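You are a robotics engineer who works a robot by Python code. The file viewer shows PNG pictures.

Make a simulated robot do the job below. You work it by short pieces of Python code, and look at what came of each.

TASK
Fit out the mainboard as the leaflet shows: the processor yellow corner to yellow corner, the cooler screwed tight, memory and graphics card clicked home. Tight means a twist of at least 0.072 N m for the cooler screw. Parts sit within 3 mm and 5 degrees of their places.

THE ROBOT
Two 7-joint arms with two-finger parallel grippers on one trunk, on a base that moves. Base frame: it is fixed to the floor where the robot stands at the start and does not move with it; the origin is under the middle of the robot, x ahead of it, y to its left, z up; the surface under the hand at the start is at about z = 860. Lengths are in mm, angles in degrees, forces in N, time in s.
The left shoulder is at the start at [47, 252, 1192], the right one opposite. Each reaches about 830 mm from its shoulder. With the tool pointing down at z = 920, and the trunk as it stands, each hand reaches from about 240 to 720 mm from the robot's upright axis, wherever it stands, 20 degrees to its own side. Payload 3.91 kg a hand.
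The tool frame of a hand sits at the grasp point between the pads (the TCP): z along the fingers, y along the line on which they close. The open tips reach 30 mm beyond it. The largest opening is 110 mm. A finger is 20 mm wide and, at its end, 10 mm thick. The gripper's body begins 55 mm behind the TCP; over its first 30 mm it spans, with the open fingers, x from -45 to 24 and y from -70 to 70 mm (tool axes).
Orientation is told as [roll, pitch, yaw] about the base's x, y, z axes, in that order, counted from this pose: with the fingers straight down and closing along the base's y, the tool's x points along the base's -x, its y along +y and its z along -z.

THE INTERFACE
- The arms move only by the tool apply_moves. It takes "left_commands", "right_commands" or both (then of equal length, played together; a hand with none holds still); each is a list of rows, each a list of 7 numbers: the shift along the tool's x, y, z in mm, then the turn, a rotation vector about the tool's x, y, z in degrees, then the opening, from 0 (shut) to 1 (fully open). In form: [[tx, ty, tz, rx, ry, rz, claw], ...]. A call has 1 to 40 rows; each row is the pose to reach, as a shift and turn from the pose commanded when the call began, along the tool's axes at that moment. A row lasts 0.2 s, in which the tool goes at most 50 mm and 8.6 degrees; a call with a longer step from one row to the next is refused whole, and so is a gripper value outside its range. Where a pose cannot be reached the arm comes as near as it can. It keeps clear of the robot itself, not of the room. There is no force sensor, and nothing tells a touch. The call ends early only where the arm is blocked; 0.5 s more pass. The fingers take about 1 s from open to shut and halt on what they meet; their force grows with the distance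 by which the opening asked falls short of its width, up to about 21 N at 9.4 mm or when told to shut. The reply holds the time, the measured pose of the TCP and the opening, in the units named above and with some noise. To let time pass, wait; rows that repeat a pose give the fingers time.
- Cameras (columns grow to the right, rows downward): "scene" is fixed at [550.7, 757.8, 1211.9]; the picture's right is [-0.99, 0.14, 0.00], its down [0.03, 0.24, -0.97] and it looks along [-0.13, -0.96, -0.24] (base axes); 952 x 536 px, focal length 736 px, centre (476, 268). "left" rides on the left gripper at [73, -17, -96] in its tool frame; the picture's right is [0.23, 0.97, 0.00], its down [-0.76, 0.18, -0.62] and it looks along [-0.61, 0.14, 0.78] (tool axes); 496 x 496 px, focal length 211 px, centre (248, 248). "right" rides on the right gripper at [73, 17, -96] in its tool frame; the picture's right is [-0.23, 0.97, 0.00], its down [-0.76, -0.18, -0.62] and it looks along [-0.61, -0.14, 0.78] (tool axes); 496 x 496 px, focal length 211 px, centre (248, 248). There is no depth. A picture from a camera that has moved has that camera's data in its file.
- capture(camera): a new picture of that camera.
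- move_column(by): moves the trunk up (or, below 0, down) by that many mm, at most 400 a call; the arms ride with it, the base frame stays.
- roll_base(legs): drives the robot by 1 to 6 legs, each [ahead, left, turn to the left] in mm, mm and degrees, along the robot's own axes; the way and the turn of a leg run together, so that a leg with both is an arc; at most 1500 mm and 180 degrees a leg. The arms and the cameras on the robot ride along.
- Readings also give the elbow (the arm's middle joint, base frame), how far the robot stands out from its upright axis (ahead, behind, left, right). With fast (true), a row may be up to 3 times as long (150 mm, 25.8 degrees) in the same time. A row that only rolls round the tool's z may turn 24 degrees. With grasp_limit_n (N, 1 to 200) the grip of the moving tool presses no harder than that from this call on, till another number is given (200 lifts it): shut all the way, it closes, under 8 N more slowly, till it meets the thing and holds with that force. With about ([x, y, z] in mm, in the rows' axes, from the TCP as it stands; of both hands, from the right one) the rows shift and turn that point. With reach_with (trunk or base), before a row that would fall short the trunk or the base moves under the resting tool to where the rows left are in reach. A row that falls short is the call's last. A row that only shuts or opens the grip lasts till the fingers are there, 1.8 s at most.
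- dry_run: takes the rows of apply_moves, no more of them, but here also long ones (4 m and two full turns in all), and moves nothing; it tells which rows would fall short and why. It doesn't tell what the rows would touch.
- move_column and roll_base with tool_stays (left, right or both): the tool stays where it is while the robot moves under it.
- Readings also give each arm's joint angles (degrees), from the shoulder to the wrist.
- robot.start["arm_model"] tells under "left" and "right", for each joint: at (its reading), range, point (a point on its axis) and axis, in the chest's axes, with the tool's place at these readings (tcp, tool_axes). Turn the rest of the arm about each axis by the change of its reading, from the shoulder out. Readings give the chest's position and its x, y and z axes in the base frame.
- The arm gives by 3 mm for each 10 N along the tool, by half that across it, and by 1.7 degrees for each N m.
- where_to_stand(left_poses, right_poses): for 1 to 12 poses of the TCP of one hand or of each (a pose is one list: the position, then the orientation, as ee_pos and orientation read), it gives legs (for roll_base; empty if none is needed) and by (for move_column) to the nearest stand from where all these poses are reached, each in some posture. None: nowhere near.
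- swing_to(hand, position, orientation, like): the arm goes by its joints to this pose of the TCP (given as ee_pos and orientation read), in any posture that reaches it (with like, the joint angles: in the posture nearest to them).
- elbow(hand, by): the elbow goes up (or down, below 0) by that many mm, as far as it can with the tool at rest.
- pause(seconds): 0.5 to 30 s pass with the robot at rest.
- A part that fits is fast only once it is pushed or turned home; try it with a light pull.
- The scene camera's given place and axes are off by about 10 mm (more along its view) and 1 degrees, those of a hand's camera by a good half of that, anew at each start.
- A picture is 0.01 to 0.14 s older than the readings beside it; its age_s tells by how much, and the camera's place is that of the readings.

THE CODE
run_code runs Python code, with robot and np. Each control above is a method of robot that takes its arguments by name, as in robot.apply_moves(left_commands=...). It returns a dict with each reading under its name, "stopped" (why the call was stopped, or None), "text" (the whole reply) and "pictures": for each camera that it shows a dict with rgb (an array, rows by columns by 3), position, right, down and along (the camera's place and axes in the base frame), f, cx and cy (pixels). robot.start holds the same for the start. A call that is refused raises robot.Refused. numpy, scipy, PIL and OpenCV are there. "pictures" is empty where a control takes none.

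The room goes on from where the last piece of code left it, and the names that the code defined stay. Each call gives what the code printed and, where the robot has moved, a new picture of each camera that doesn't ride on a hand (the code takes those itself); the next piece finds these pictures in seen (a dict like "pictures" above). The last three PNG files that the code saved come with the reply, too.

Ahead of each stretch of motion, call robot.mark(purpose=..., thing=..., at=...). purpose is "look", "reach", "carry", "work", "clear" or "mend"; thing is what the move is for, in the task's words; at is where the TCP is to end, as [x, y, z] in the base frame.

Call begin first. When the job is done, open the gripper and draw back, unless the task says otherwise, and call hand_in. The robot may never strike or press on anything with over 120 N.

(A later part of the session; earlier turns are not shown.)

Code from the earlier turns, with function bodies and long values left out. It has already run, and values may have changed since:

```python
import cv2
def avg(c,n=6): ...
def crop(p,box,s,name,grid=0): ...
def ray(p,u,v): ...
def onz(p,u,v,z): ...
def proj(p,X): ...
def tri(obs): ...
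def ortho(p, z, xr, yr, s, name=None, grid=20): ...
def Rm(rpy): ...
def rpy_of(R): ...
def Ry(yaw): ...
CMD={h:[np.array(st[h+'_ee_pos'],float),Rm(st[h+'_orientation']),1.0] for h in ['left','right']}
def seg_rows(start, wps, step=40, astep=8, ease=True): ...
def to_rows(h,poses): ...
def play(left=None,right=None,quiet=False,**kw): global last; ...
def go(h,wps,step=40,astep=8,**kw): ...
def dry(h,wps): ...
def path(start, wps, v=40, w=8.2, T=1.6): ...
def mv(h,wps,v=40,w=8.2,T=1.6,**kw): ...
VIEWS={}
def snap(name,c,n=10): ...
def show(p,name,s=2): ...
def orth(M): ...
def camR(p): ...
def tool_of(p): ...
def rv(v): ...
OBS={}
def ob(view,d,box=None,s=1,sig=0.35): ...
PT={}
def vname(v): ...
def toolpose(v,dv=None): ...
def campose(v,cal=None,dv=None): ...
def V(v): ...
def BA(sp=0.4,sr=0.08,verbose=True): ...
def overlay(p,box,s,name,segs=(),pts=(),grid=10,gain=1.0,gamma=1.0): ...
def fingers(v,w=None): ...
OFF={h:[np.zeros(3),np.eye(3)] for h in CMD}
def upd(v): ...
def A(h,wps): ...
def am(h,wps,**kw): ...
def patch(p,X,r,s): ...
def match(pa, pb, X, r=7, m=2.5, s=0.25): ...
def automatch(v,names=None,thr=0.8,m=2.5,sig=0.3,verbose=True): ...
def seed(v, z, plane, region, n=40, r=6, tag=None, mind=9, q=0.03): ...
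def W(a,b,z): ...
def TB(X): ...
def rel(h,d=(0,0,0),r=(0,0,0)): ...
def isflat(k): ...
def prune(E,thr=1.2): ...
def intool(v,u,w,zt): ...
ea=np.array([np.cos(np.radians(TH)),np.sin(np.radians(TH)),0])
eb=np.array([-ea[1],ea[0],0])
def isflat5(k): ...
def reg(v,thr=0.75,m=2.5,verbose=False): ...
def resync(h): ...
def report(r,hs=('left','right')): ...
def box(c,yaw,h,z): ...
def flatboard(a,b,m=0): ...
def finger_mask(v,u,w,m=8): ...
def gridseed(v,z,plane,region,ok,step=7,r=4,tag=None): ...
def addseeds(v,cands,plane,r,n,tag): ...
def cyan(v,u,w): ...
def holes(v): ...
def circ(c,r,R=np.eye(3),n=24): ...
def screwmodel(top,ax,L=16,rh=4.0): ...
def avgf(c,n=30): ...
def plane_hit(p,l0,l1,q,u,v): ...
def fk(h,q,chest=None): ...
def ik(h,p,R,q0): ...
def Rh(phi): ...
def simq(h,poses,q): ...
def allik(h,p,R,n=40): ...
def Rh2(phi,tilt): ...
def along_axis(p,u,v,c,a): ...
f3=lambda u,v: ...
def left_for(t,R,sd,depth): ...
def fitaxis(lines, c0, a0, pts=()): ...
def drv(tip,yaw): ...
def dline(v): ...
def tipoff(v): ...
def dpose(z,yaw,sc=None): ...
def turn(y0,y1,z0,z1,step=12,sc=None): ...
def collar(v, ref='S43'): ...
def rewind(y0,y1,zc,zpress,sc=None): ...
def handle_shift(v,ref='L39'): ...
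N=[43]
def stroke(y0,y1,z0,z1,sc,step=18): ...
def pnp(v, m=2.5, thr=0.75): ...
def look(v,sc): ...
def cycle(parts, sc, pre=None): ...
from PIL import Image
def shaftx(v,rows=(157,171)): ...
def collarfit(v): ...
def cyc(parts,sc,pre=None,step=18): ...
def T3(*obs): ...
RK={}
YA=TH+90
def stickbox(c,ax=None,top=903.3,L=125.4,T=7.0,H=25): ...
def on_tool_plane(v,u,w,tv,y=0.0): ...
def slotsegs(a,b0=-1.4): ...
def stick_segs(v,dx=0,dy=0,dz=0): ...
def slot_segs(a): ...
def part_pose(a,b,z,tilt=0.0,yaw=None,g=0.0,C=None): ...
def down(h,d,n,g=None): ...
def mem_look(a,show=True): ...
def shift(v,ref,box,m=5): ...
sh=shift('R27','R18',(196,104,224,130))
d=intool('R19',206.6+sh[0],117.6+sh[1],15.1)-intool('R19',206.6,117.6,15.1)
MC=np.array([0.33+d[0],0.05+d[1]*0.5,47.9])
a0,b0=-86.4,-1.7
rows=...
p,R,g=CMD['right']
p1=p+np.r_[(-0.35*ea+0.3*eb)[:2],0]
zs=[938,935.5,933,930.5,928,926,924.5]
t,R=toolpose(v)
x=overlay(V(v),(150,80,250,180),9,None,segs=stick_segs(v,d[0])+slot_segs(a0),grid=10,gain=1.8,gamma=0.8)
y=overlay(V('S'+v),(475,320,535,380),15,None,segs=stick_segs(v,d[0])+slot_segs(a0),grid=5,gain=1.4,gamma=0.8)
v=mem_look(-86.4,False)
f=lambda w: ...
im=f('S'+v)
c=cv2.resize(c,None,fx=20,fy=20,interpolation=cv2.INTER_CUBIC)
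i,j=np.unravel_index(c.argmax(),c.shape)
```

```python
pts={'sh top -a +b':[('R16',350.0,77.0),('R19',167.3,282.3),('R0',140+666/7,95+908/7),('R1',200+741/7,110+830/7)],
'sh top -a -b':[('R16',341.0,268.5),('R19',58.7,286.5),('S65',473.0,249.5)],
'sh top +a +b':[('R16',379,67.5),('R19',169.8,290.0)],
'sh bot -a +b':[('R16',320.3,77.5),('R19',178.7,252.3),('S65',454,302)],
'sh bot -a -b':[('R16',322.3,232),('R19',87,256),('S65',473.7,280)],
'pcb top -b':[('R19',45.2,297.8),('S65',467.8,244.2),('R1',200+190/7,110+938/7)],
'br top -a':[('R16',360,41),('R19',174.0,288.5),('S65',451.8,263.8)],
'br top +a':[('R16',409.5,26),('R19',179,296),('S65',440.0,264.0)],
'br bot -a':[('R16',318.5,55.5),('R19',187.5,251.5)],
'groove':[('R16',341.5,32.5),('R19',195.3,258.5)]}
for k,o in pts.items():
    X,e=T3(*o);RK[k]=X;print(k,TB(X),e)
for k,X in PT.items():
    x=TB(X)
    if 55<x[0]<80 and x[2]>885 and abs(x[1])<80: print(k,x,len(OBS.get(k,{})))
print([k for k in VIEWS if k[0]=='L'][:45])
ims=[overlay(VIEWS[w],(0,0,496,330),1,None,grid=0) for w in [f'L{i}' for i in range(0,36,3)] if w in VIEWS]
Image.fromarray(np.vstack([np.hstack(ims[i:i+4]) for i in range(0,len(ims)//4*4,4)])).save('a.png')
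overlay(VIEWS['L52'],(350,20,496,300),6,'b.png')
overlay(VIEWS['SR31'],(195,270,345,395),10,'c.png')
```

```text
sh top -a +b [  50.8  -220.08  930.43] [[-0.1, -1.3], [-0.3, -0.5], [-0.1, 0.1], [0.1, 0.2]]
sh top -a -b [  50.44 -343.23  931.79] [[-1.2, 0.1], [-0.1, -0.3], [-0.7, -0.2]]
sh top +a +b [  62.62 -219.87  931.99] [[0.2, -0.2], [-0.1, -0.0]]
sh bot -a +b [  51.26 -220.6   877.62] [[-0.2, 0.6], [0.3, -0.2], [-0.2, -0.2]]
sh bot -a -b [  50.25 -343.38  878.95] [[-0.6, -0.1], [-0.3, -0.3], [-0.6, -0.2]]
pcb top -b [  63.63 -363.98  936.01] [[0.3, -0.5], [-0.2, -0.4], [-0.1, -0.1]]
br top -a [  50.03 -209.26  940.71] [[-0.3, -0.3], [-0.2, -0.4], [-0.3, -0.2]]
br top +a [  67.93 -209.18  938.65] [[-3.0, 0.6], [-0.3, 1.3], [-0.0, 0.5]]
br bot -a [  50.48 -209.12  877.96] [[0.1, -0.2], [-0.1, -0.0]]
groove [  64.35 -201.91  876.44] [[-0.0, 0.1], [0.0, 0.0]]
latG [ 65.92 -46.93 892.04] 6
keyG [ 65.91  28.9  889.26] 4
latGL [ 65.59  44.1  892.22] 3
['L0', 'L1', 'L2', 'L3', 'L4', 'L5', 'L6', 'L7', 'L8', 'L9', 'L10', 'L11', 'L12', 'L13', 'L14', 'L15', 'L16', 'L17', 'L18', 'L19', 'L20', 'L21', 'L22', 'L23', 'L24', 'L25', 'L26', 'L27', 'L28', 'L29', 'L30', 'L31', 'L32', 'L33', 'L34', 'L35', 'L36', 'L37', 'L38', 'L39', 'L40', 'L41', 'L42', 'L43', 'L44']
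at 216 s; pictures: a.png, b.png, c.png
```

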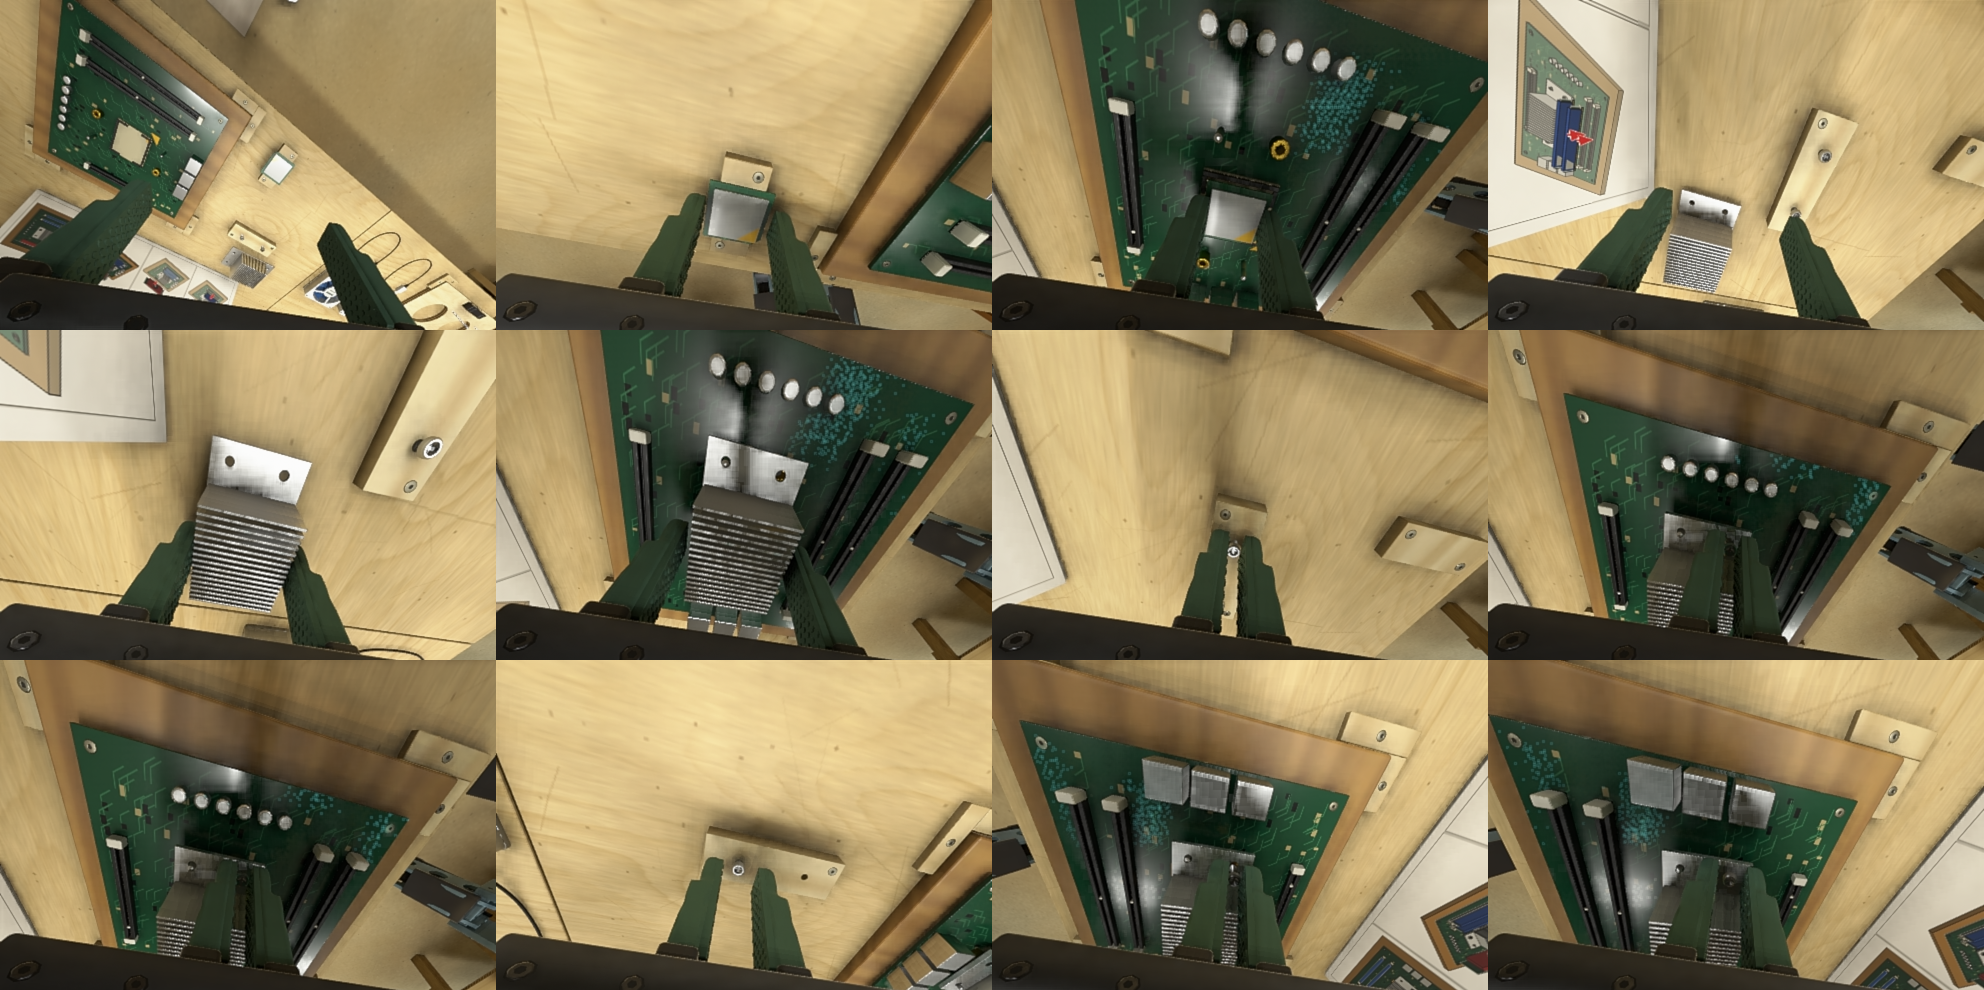

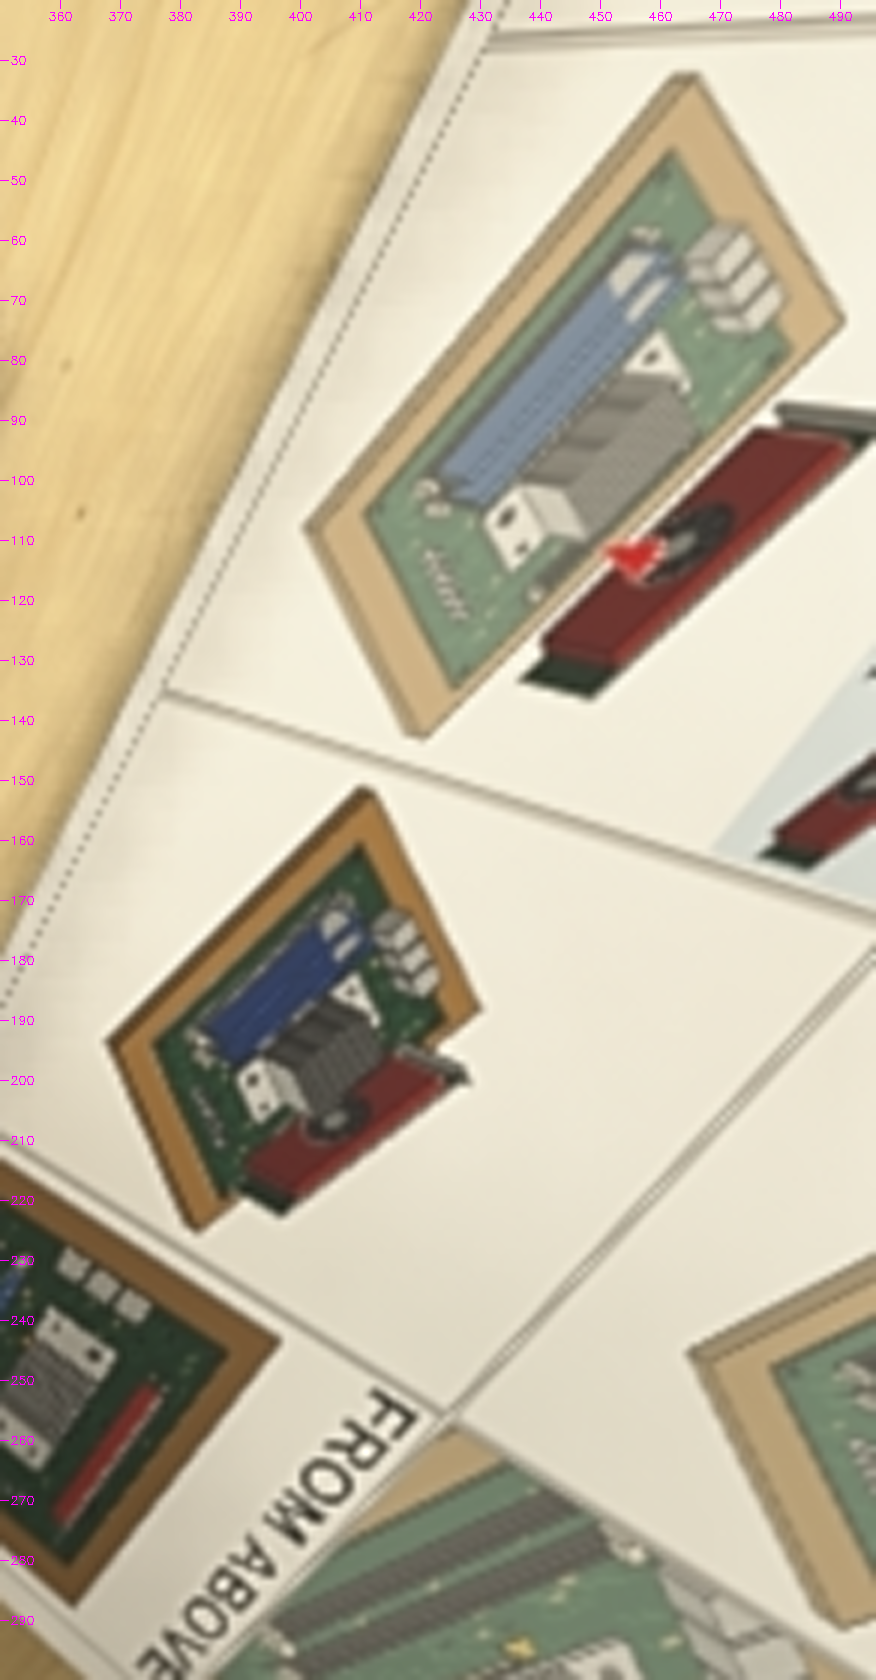

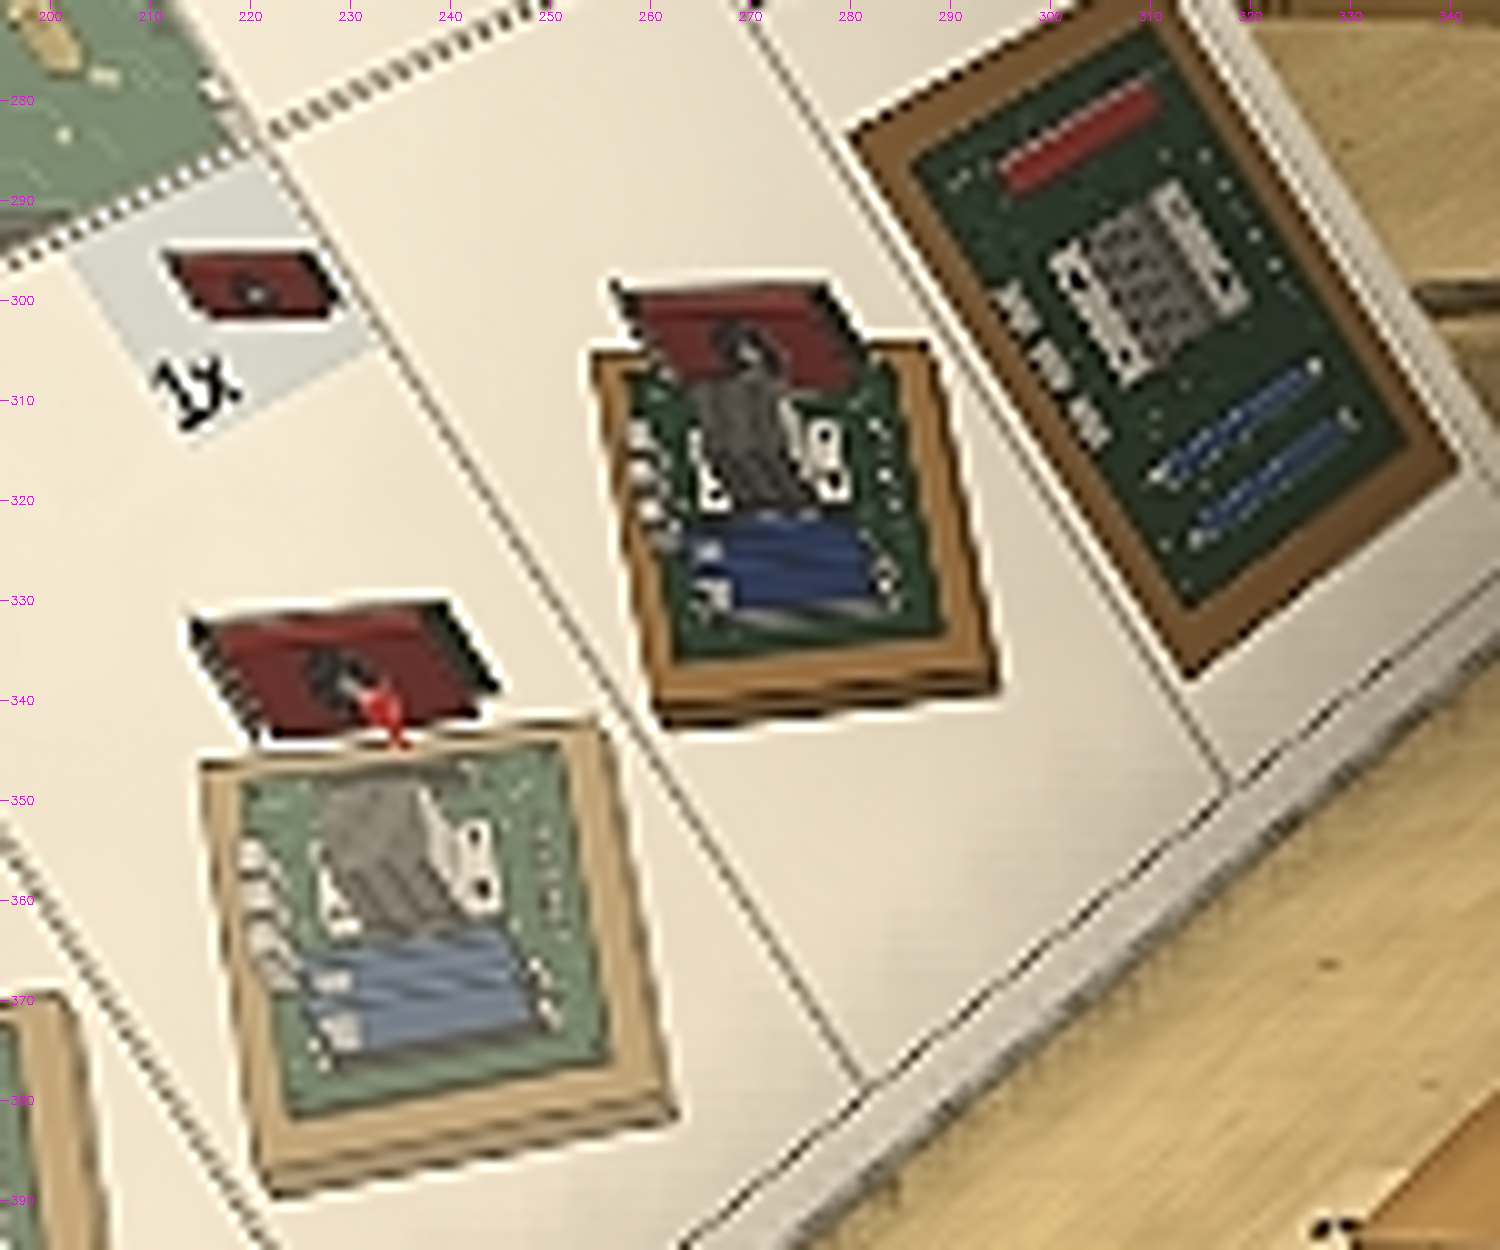

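```python
p,R,g=CMD['right'];p=p-[0,0,2.5]
robot.mark(purpose='reach',thing='graphics card',at=W(58.3,-282,941).tolist())
OFF['right']=[np.array([0.,-0.4,0.]),np.eye(3)]
rows=[(p,R,0.135)]+path([p,R,0.135],A('right',[(p+[0,0,48],R,0.135,22),(W(55,-272,1000),Ry(YA),0.32),(W(58.3,-282,980),Ry(YA),0.32,20)]),T=1.8)
r=play(right=rows)
snap('R32','right',12);snap('SR32','scene',10);N[1]=32
def cardsegs(da=0,db=0,dz=0):
    P=lambda a,b,z:W(a+da,b+db,z+dz)
    return [[P(50.5,-220,931.5),P(50.5,-343.3,931.5),P(62.6,-343.3,931.5),P(62.6,-220,931.5),P(50.5,-220,931.5)],[P(64,-209.5,936),P(64,-364,936),P(64,-364,878)],[P(50.5,-343.3,931.5),P(50.5,-343.3,878),P(50.5,-220,878)]]
overlay(V('R32'),(120,0,340,320),4,'a.png',segs=cardsegs()+fingers('R32'),grid=20)
overlay(V('R32'),(180,50,270,140),12,'b.png',segs=cardsegs(),grid=5,gain=1.3)
```

```text
right meas [422.7, -392.3, 979.8] [-0.1, 0.0, 68.5] w 34.6 | meas-cmd [-0.1   0.08 -0.2 ] | q [100.0, 53.5, -79.7, 107.3, 84.3, -93.4, -30.4]
t 218.9 stopped: None
  ! right joints allow a turn about the tool's z of: [200.0, -140.0]
at 219 s; pictures: scene, a.png, b.png
```

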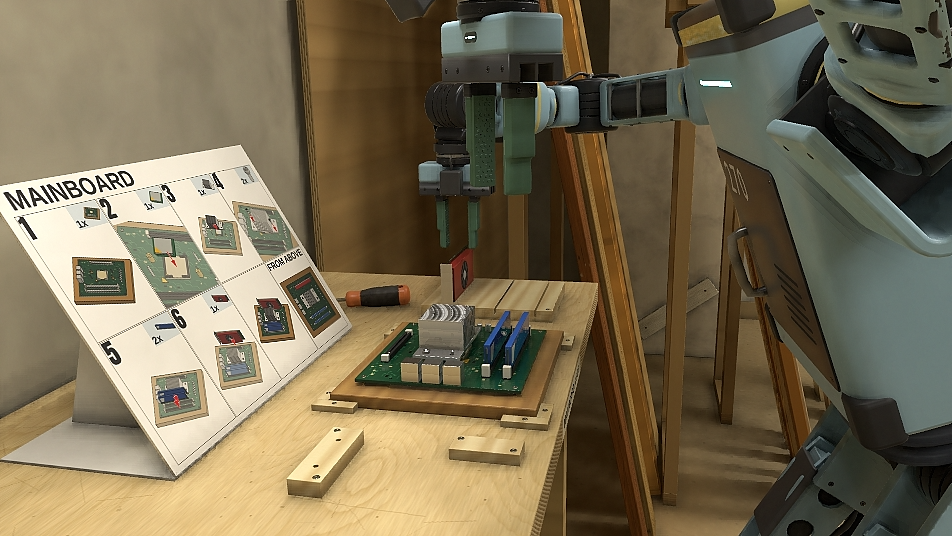

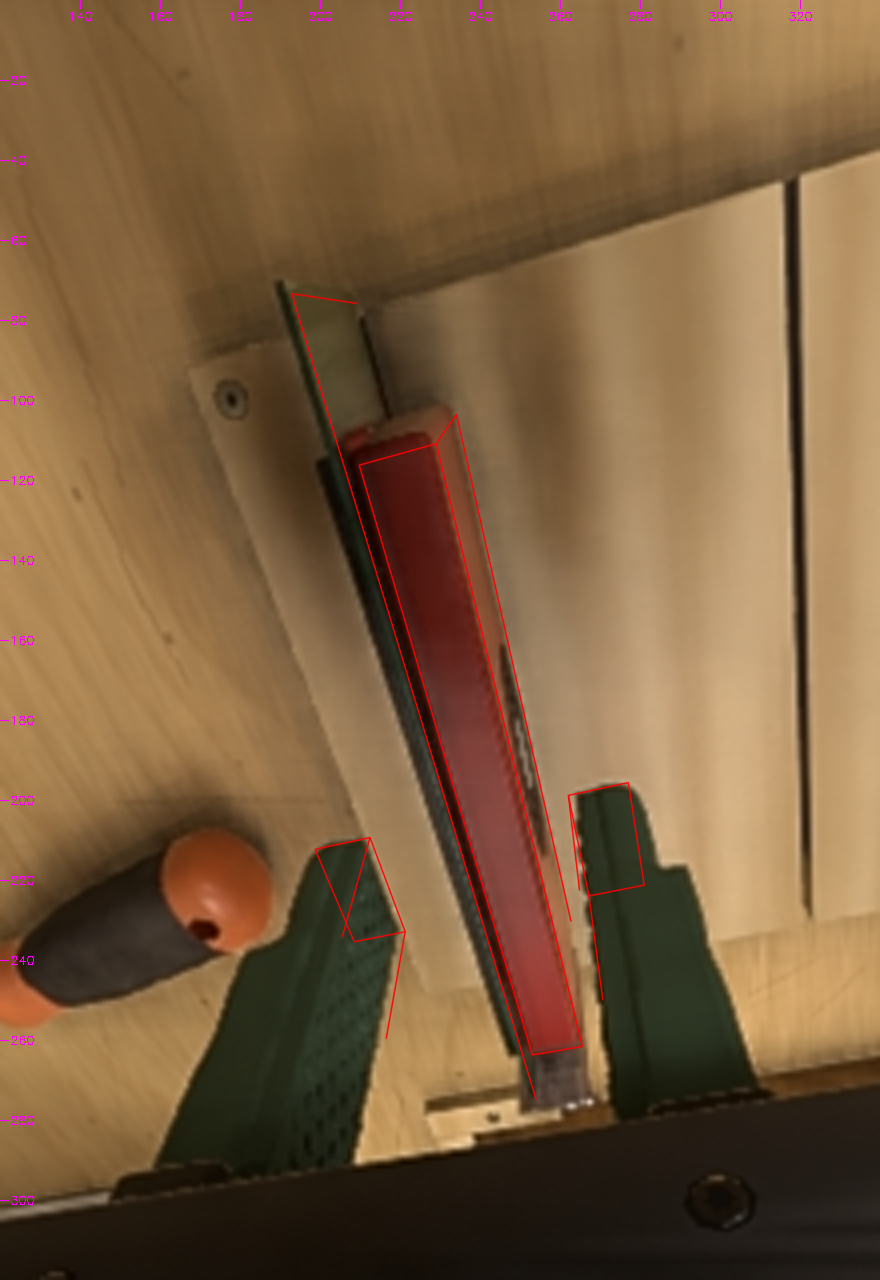

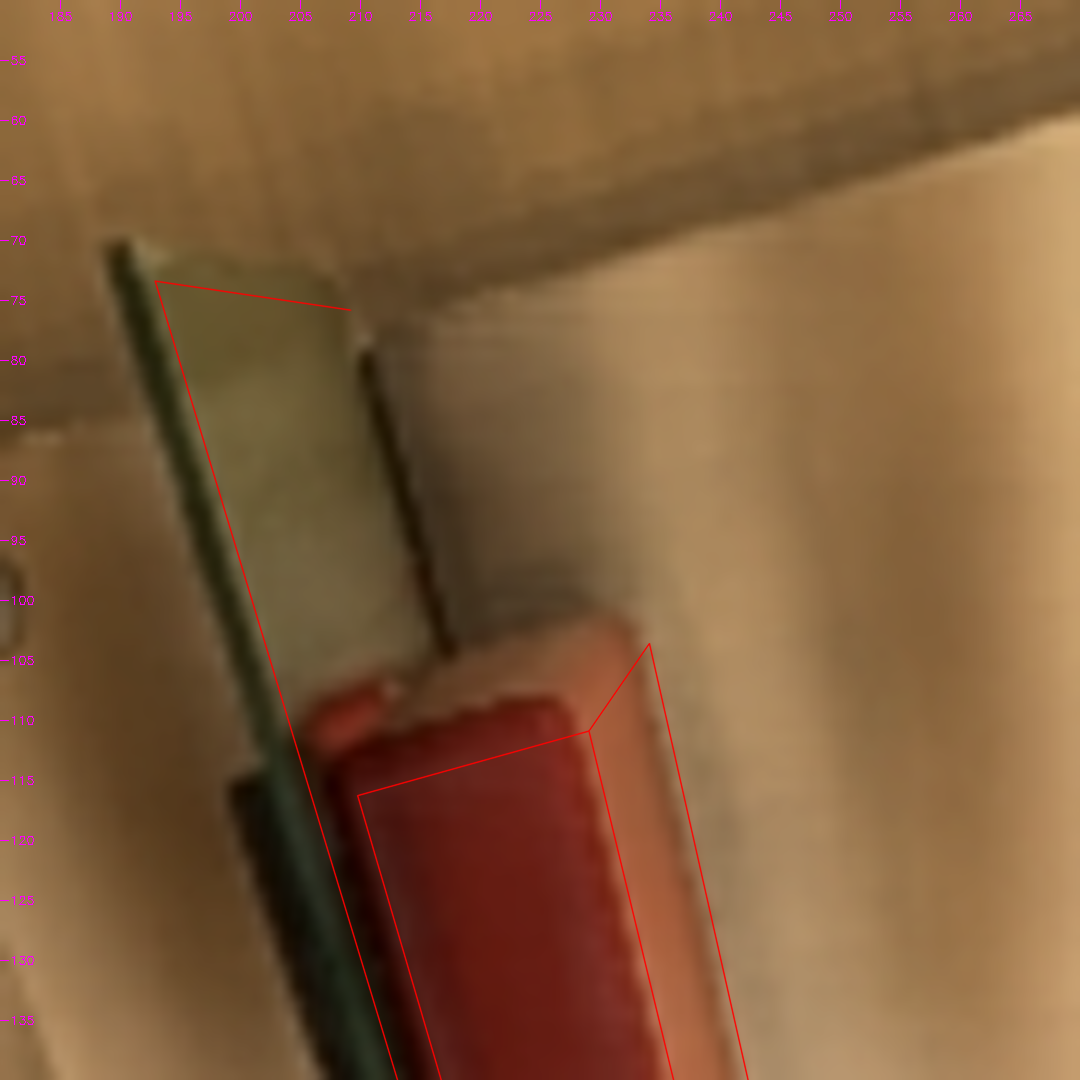

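```python
t,R=toolpose('R32')
I=lambda u,w,z:intool('R32',u,w,t[2]-z)
sn,sf,bn,bf=I(227.8,107.5,931.5),I(265.3,261.5,931.5),I(198.8,115.3,931.5),I(247.6,264,931.5)
print(sn,sf,bn,bf,I(189.8,70.3,936),I(207.8,73,878))
n_=(sn+bn)/2;f_=(sf+bf)/2;cen=(n_+f_)/2;ang=np.degrees(np.arctan2(n_[1]-f_[1],n_[0]-f_[0]));print(cen,ang,TB(t+R@cen))
p,Rg=rel('right',(cen[0],cen[1],cen[2]-9.5),(0,0,ang))
Rg=Ry(rpy_of(Rg)[2]);print(TB(p),rpy_of(Rg))
rows=path(CMD['right'],[(p+[0,0,18],Rg,0.3,15),(p,Rg,0.26,12)],T=1.3)+[(p,Rg,0.0)]
r=play(right=rows)
snap('R33','right',12);snap('SR33','scene',10);N[1]=33
overlay(V('R33'),(150,30,310,300),5,'a.png',segs=fingers('R33'),grid=10)
```

```text
[62.62  7.63 48.93] [-62.41   7.74  48.93] [ 62.79 -10.47  48.93] [-61.77  -9.31  48.93] [83.05 -6.74 44.43] [ 83.18  -5.92 102.43]
[ 0.31 -1.1  48.93] -0.2924428998478811 [  59.55 -282.81  931.5 ]
[  59.26 -281.93  940.57] [ 0.    0.   68.94]
right meas [423.7, -392.6, 941.6] [0.0, 0.0, 68.8] w 17.6 | meas-cmd [-0.01  0.47  1.03] | q [96.0, 53.0, -81.1, 106.0, 80.7, -89.6, -31.5]
t 220.5 stopped: None
  ! right joints allow a turn about the tool's z of: [200.0, -140.0]
at 221 s; pictures: scene, a.png
```

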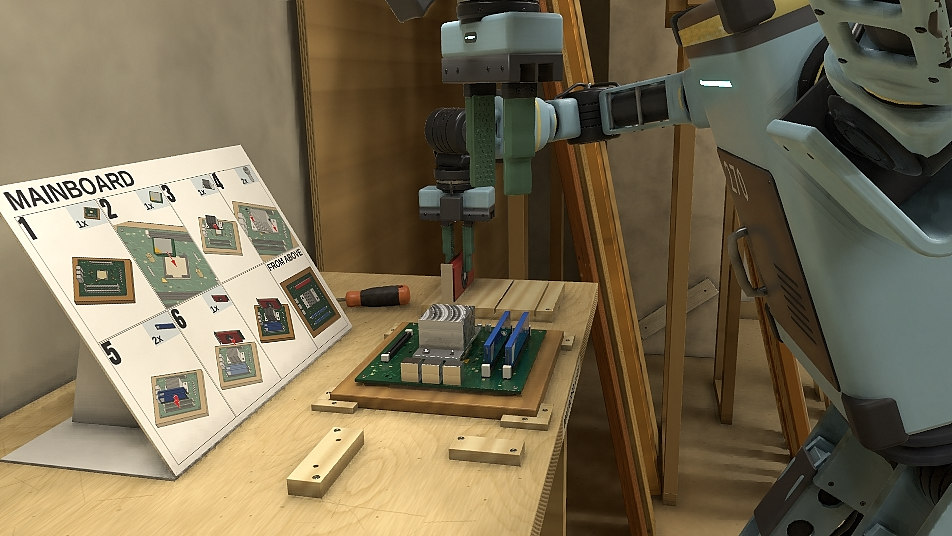

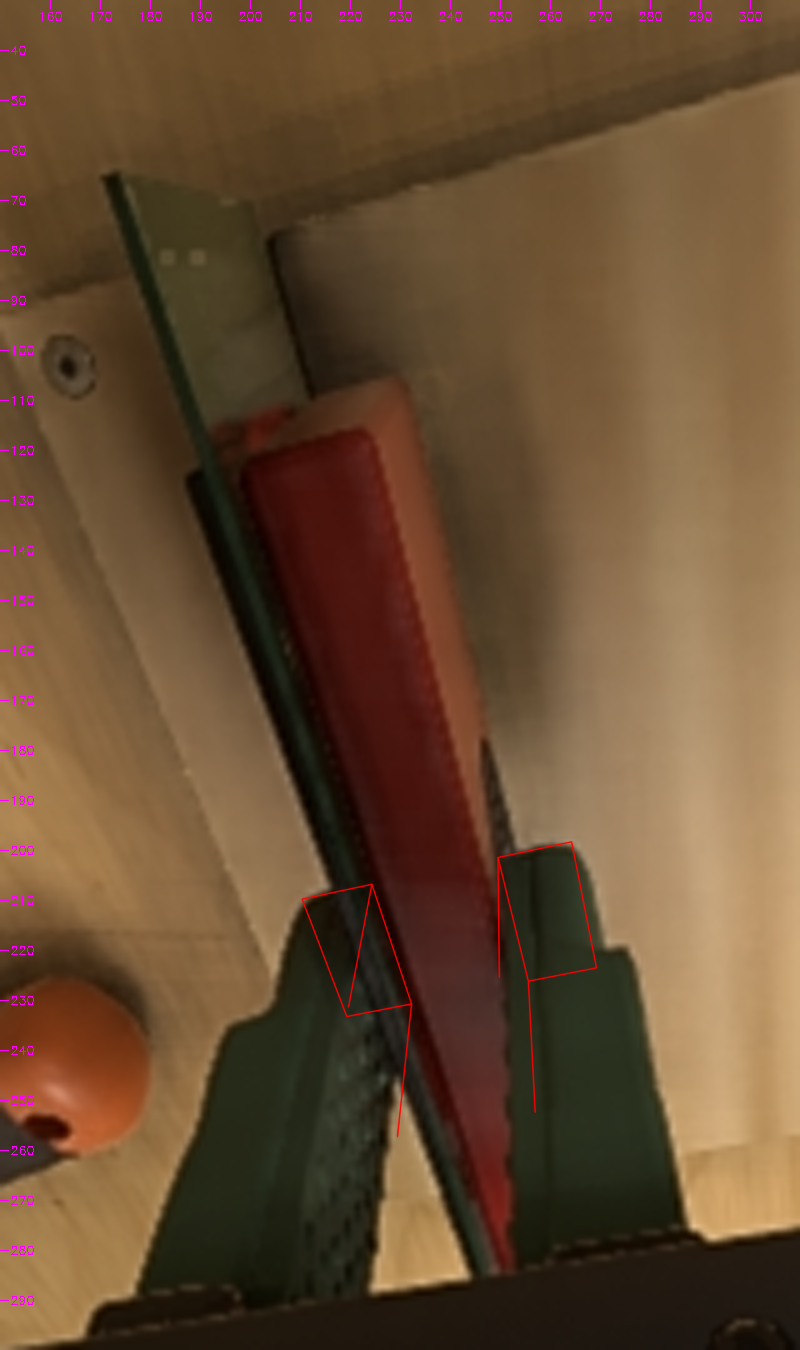

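```python
p,Rg,g=CMD['right']
robot.mark(purpose='carry',thing='graphics card to its slot',at=W(59.5,-1.4,956).tolist())
rows=path(CMD['right'],[(p+[0,0,12],Rg,0.0,11),(p+[0,0,40],Rg,0.0,26),(W(60,-140,1003),Ry(YA-55),0.0,30)],T=1.8)
r=play(right=rows)
v=mem_look(66,False);snap('SR34','scene',24)
t,R=toolpose(v);u=proj(V('S'+v),t+R@[0,0,40]).astype(int);print(u)
overlay(V('S'+v),(u[0]-62,u[1]-38,u[0]+62,u[1]+38),15,'a.png',gain=1.2,grid=5)
overlay(V(v),(0,0,496,330),3,'b.png',grid=0)
```

```text
right meas [477.2, -261.4, 1002.8] [-0.1, -0.2, 13.7] w 17.6 | meas-cmd [ 1.12 -0.26 -0.2 ] | q [101.6, 31.5, -77.6, 99.2, 83.4, -98.6, 37.7]
t 223.0 stopped: None
  ! right joints allow a turn about the tool's z of: [130.0, -210.0]
R34 (52, 0.09030879894035593) TCP [  59.95 -139.7  1002.63] true-cmd [ 0.06  0.3  -0.37] rpy [ 0.05 -0.19 13.85] w 17.6
[431 260]
at 223 s; pictures: scene, a.png, b.png
```

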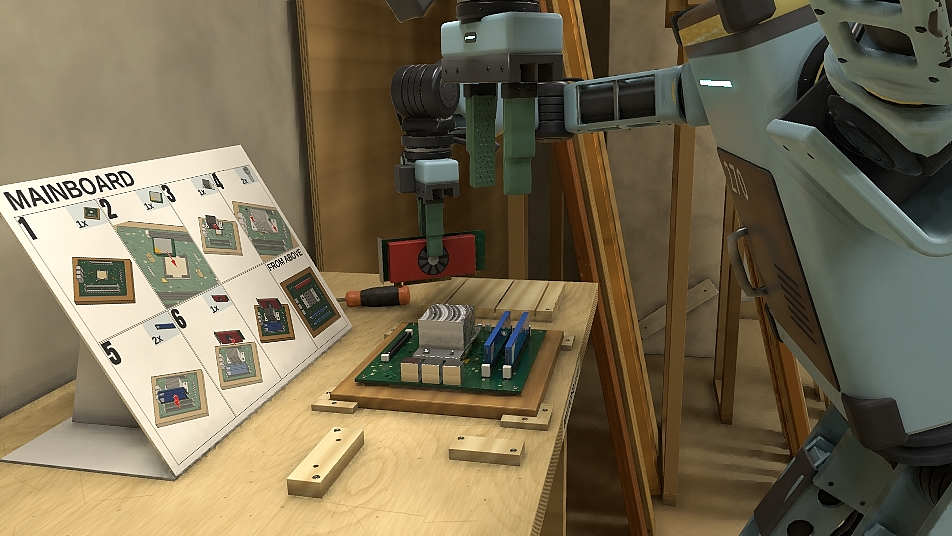

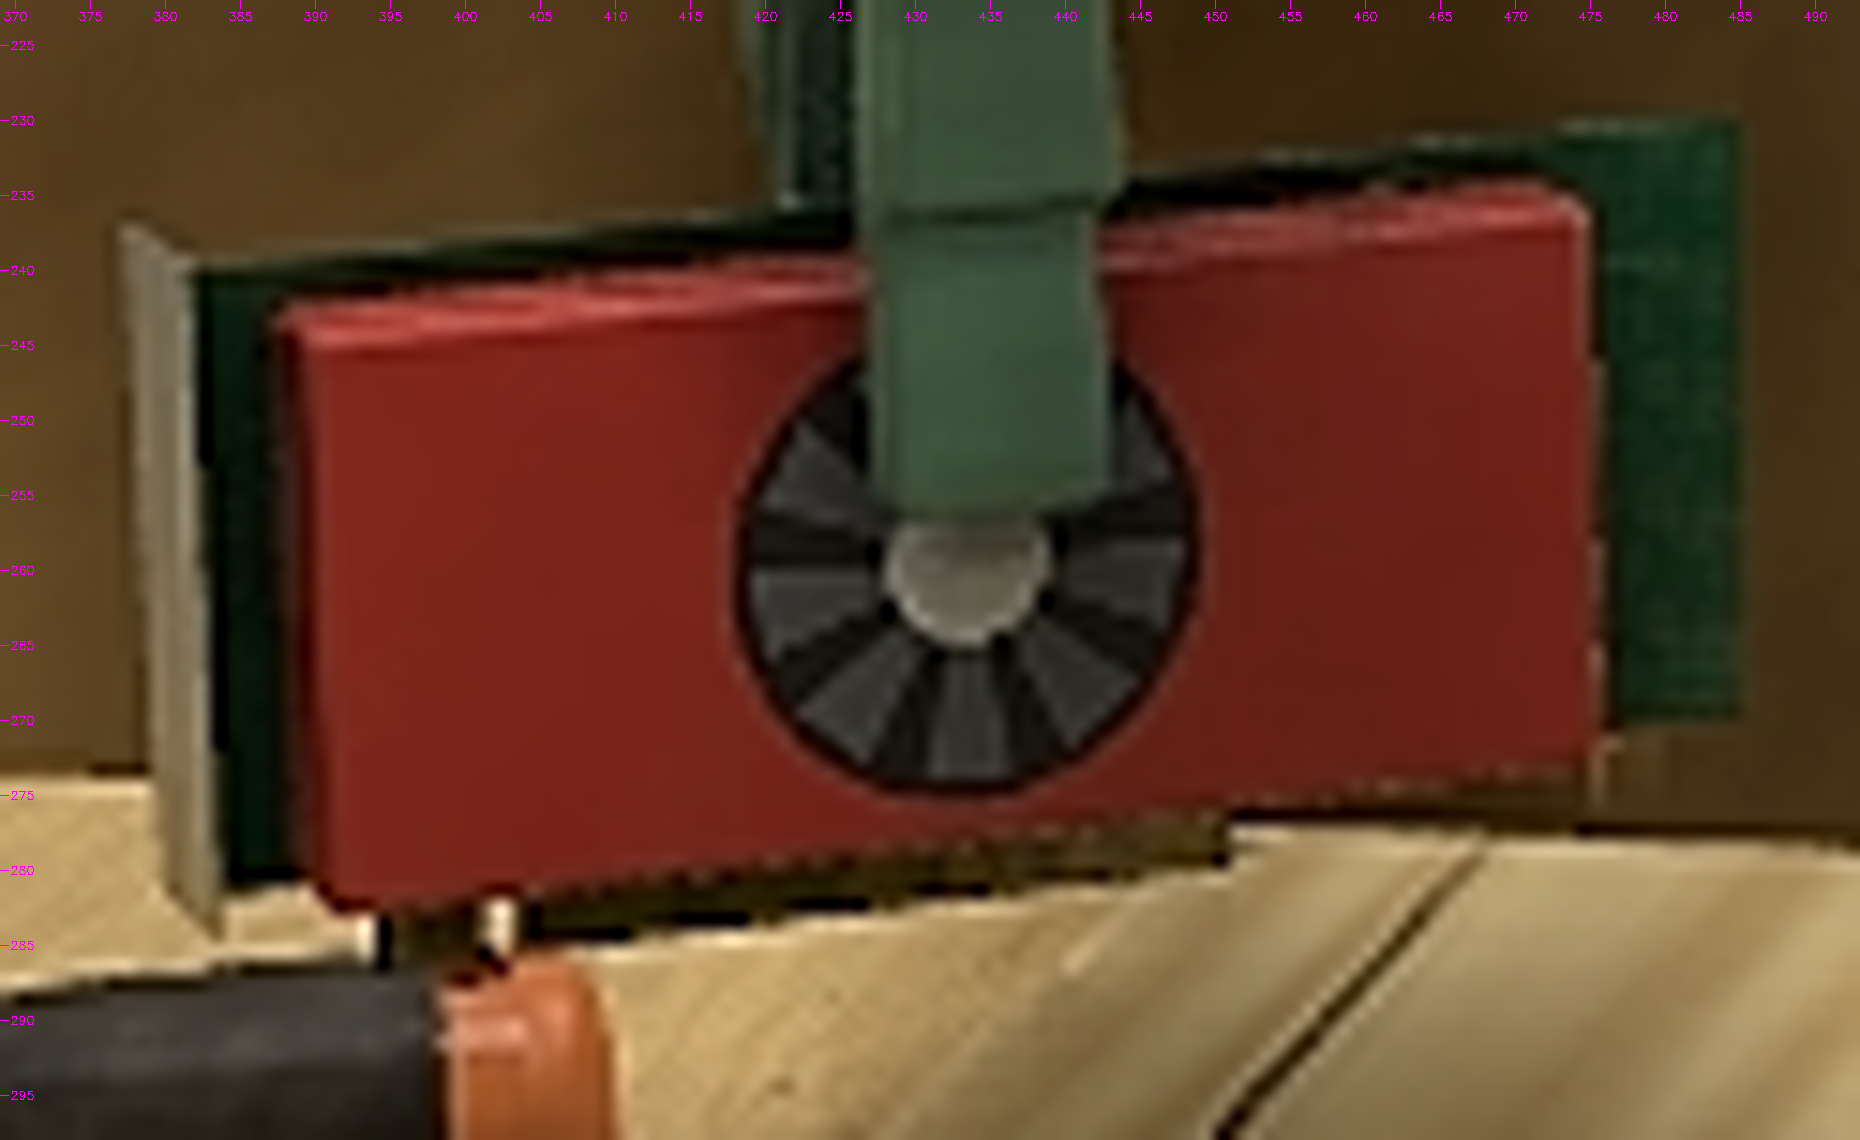

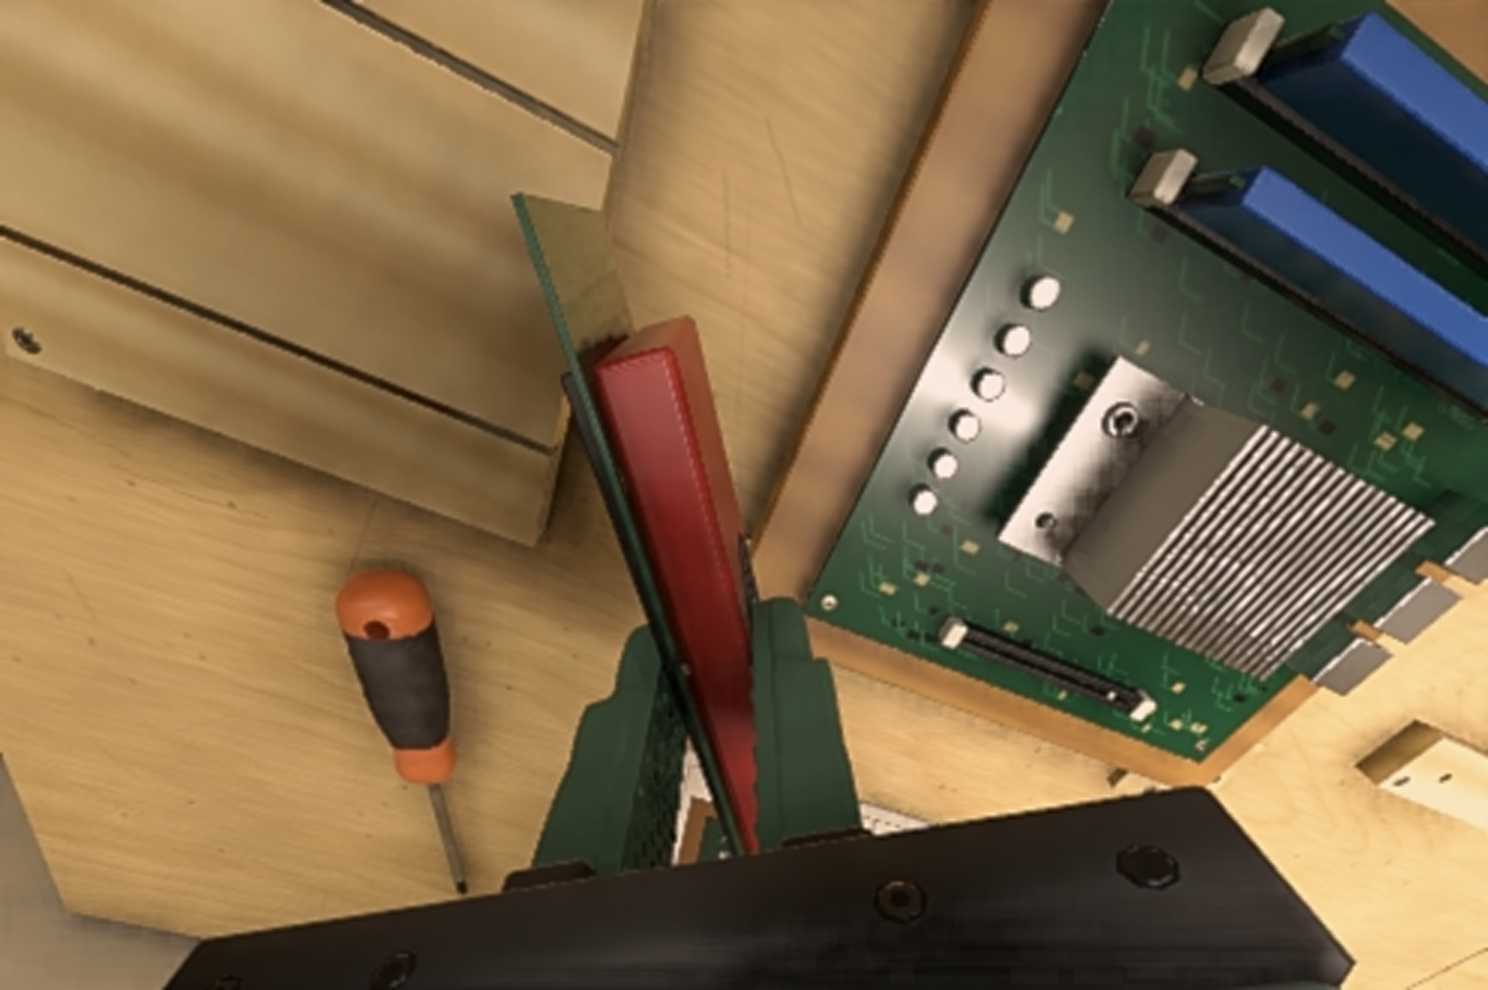

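```python
a=overlay(V('R34'),(160,55,240,135),12,None,grid=5,gain=1.2);b=overlay(V('R34'),(200,210,280,290),12,None,grid=5,gain=1.8,gamma=0.8)
Image.fromarray(np.hstack([a,b])).save('a.png')
im=VIEWS['SR34']['rgb'].astype(float).sum(2)
print(np.arange(390,408));print(im[281:288,390:408].round().astype(int))
print(np.arange(446,456));print(im[276:283,446:456].round().astype(int))
g=VIEWS['SR34']['rgb'].astype(float);gg=g[...,1]-g[...,0]
print(np.arange(481,490));print(gg[[234,240,250,260,267],481:490].round().astype(int))
for x in (410,416,422,428,434,440,446): print(x,im[277:288,x].round().astype(int))
# card slot from earlier close left views
a=overlay(V('L6'),(105,90,165,260),6,None,grid=10,gain=1.5,gamma=0.8,segs=[[W(65.9,-44,889.3),W(65.9,41,889.3)]])
b=overlay(V('L33'),(285,205,345,290),12,None,grid=10,gain=1.5,gamma=0.8,segs=[[W(65.9,-44,889.3),W(65.9,41,889.3)]])
c=overlay(V('L6'),(110,92,150,126),30,None,grid=5,gain=1.3,gamma=0.8,segs=[[W(65.9,-44,889.3),W(65.9,41,889.3)]])
Image.fromarray(np.hstack([a,b,c[:,:900]])).save('b.png')
```

```text
[390 391 392 393 394 395 396 397 398 399 400 401 402 403 404 405 406 407]
[[ 59 127 165 161 164 170 165 156 150 142 123  77  77  66 177 113  89  52]
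 [342  47  72  84 132 122  95 134 102  53  50 276 546 169  15  46  41  46]
 [416 411 394 527  16 111  63  35  45  40  48 255 518 156  15  48  53  58]
 [412 409 426 521   7  84  67  43  66  41  70 300 502 140  12  28  31  30]
 [333 255 262 407  15 127  82  62  63  71  53  14 309 156 189 188 271 385]
 [ 96 111 110 136   4  90  95 113 121 104  99  77  48 324 340 334 328 304]
 [154 165 161 164 165 152 145 154 159  80  69 247 247 319 304 300 301 266]]
[446 447 448 449 450 451 452 453 454 455]
[[145 129 107 168  94  19  16  21  25  31]
 [125 123 124 118  74 363 369 402 383 303]
 [114 105 128 117  91 185 245 304 337 341]
 [ 98  82  81  78  25 331 359 323 314 315]
 [280 330 311 374 381 335 313 307 308 326]
 [352 326 319 305 288 313 308 304 325 343]
 [313 312 300 291 284 299 297 316 331 348]]
[481 482 483 484 485 486 487 488 489]
[[ 24  23  22  12  -4 -14 -16 -16 -15]
 [ 21  20  18  10  -4 -14 -15 -16 -16]
 [ 19  19  17   9  -4 -13 -16 -17 -16]
 [ 16  16  15   7  -5 -14 -16 -16 -16]
 [ 16  16  14   6  -6 -15 -16 -16 -16]]
410 [151 153 160 128  53  51  49   4 483 401 375]
416 [147 151 133  92  43  47   8 445 413 394 377]
422 [143 143  75  46  67  18 364 434 390 369 389]
428 [138 123  74  75  67 119 421 384 366 351 357]
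434 [121  61  83  92  12 436 340 343 323 293 326]
440 [105 111 132  76 337 311 317 307 379 401 282]
446 [125 114  98 280 352 313 319 301 296 275 264]
at 223 s; pictures: a.png, b.png
```

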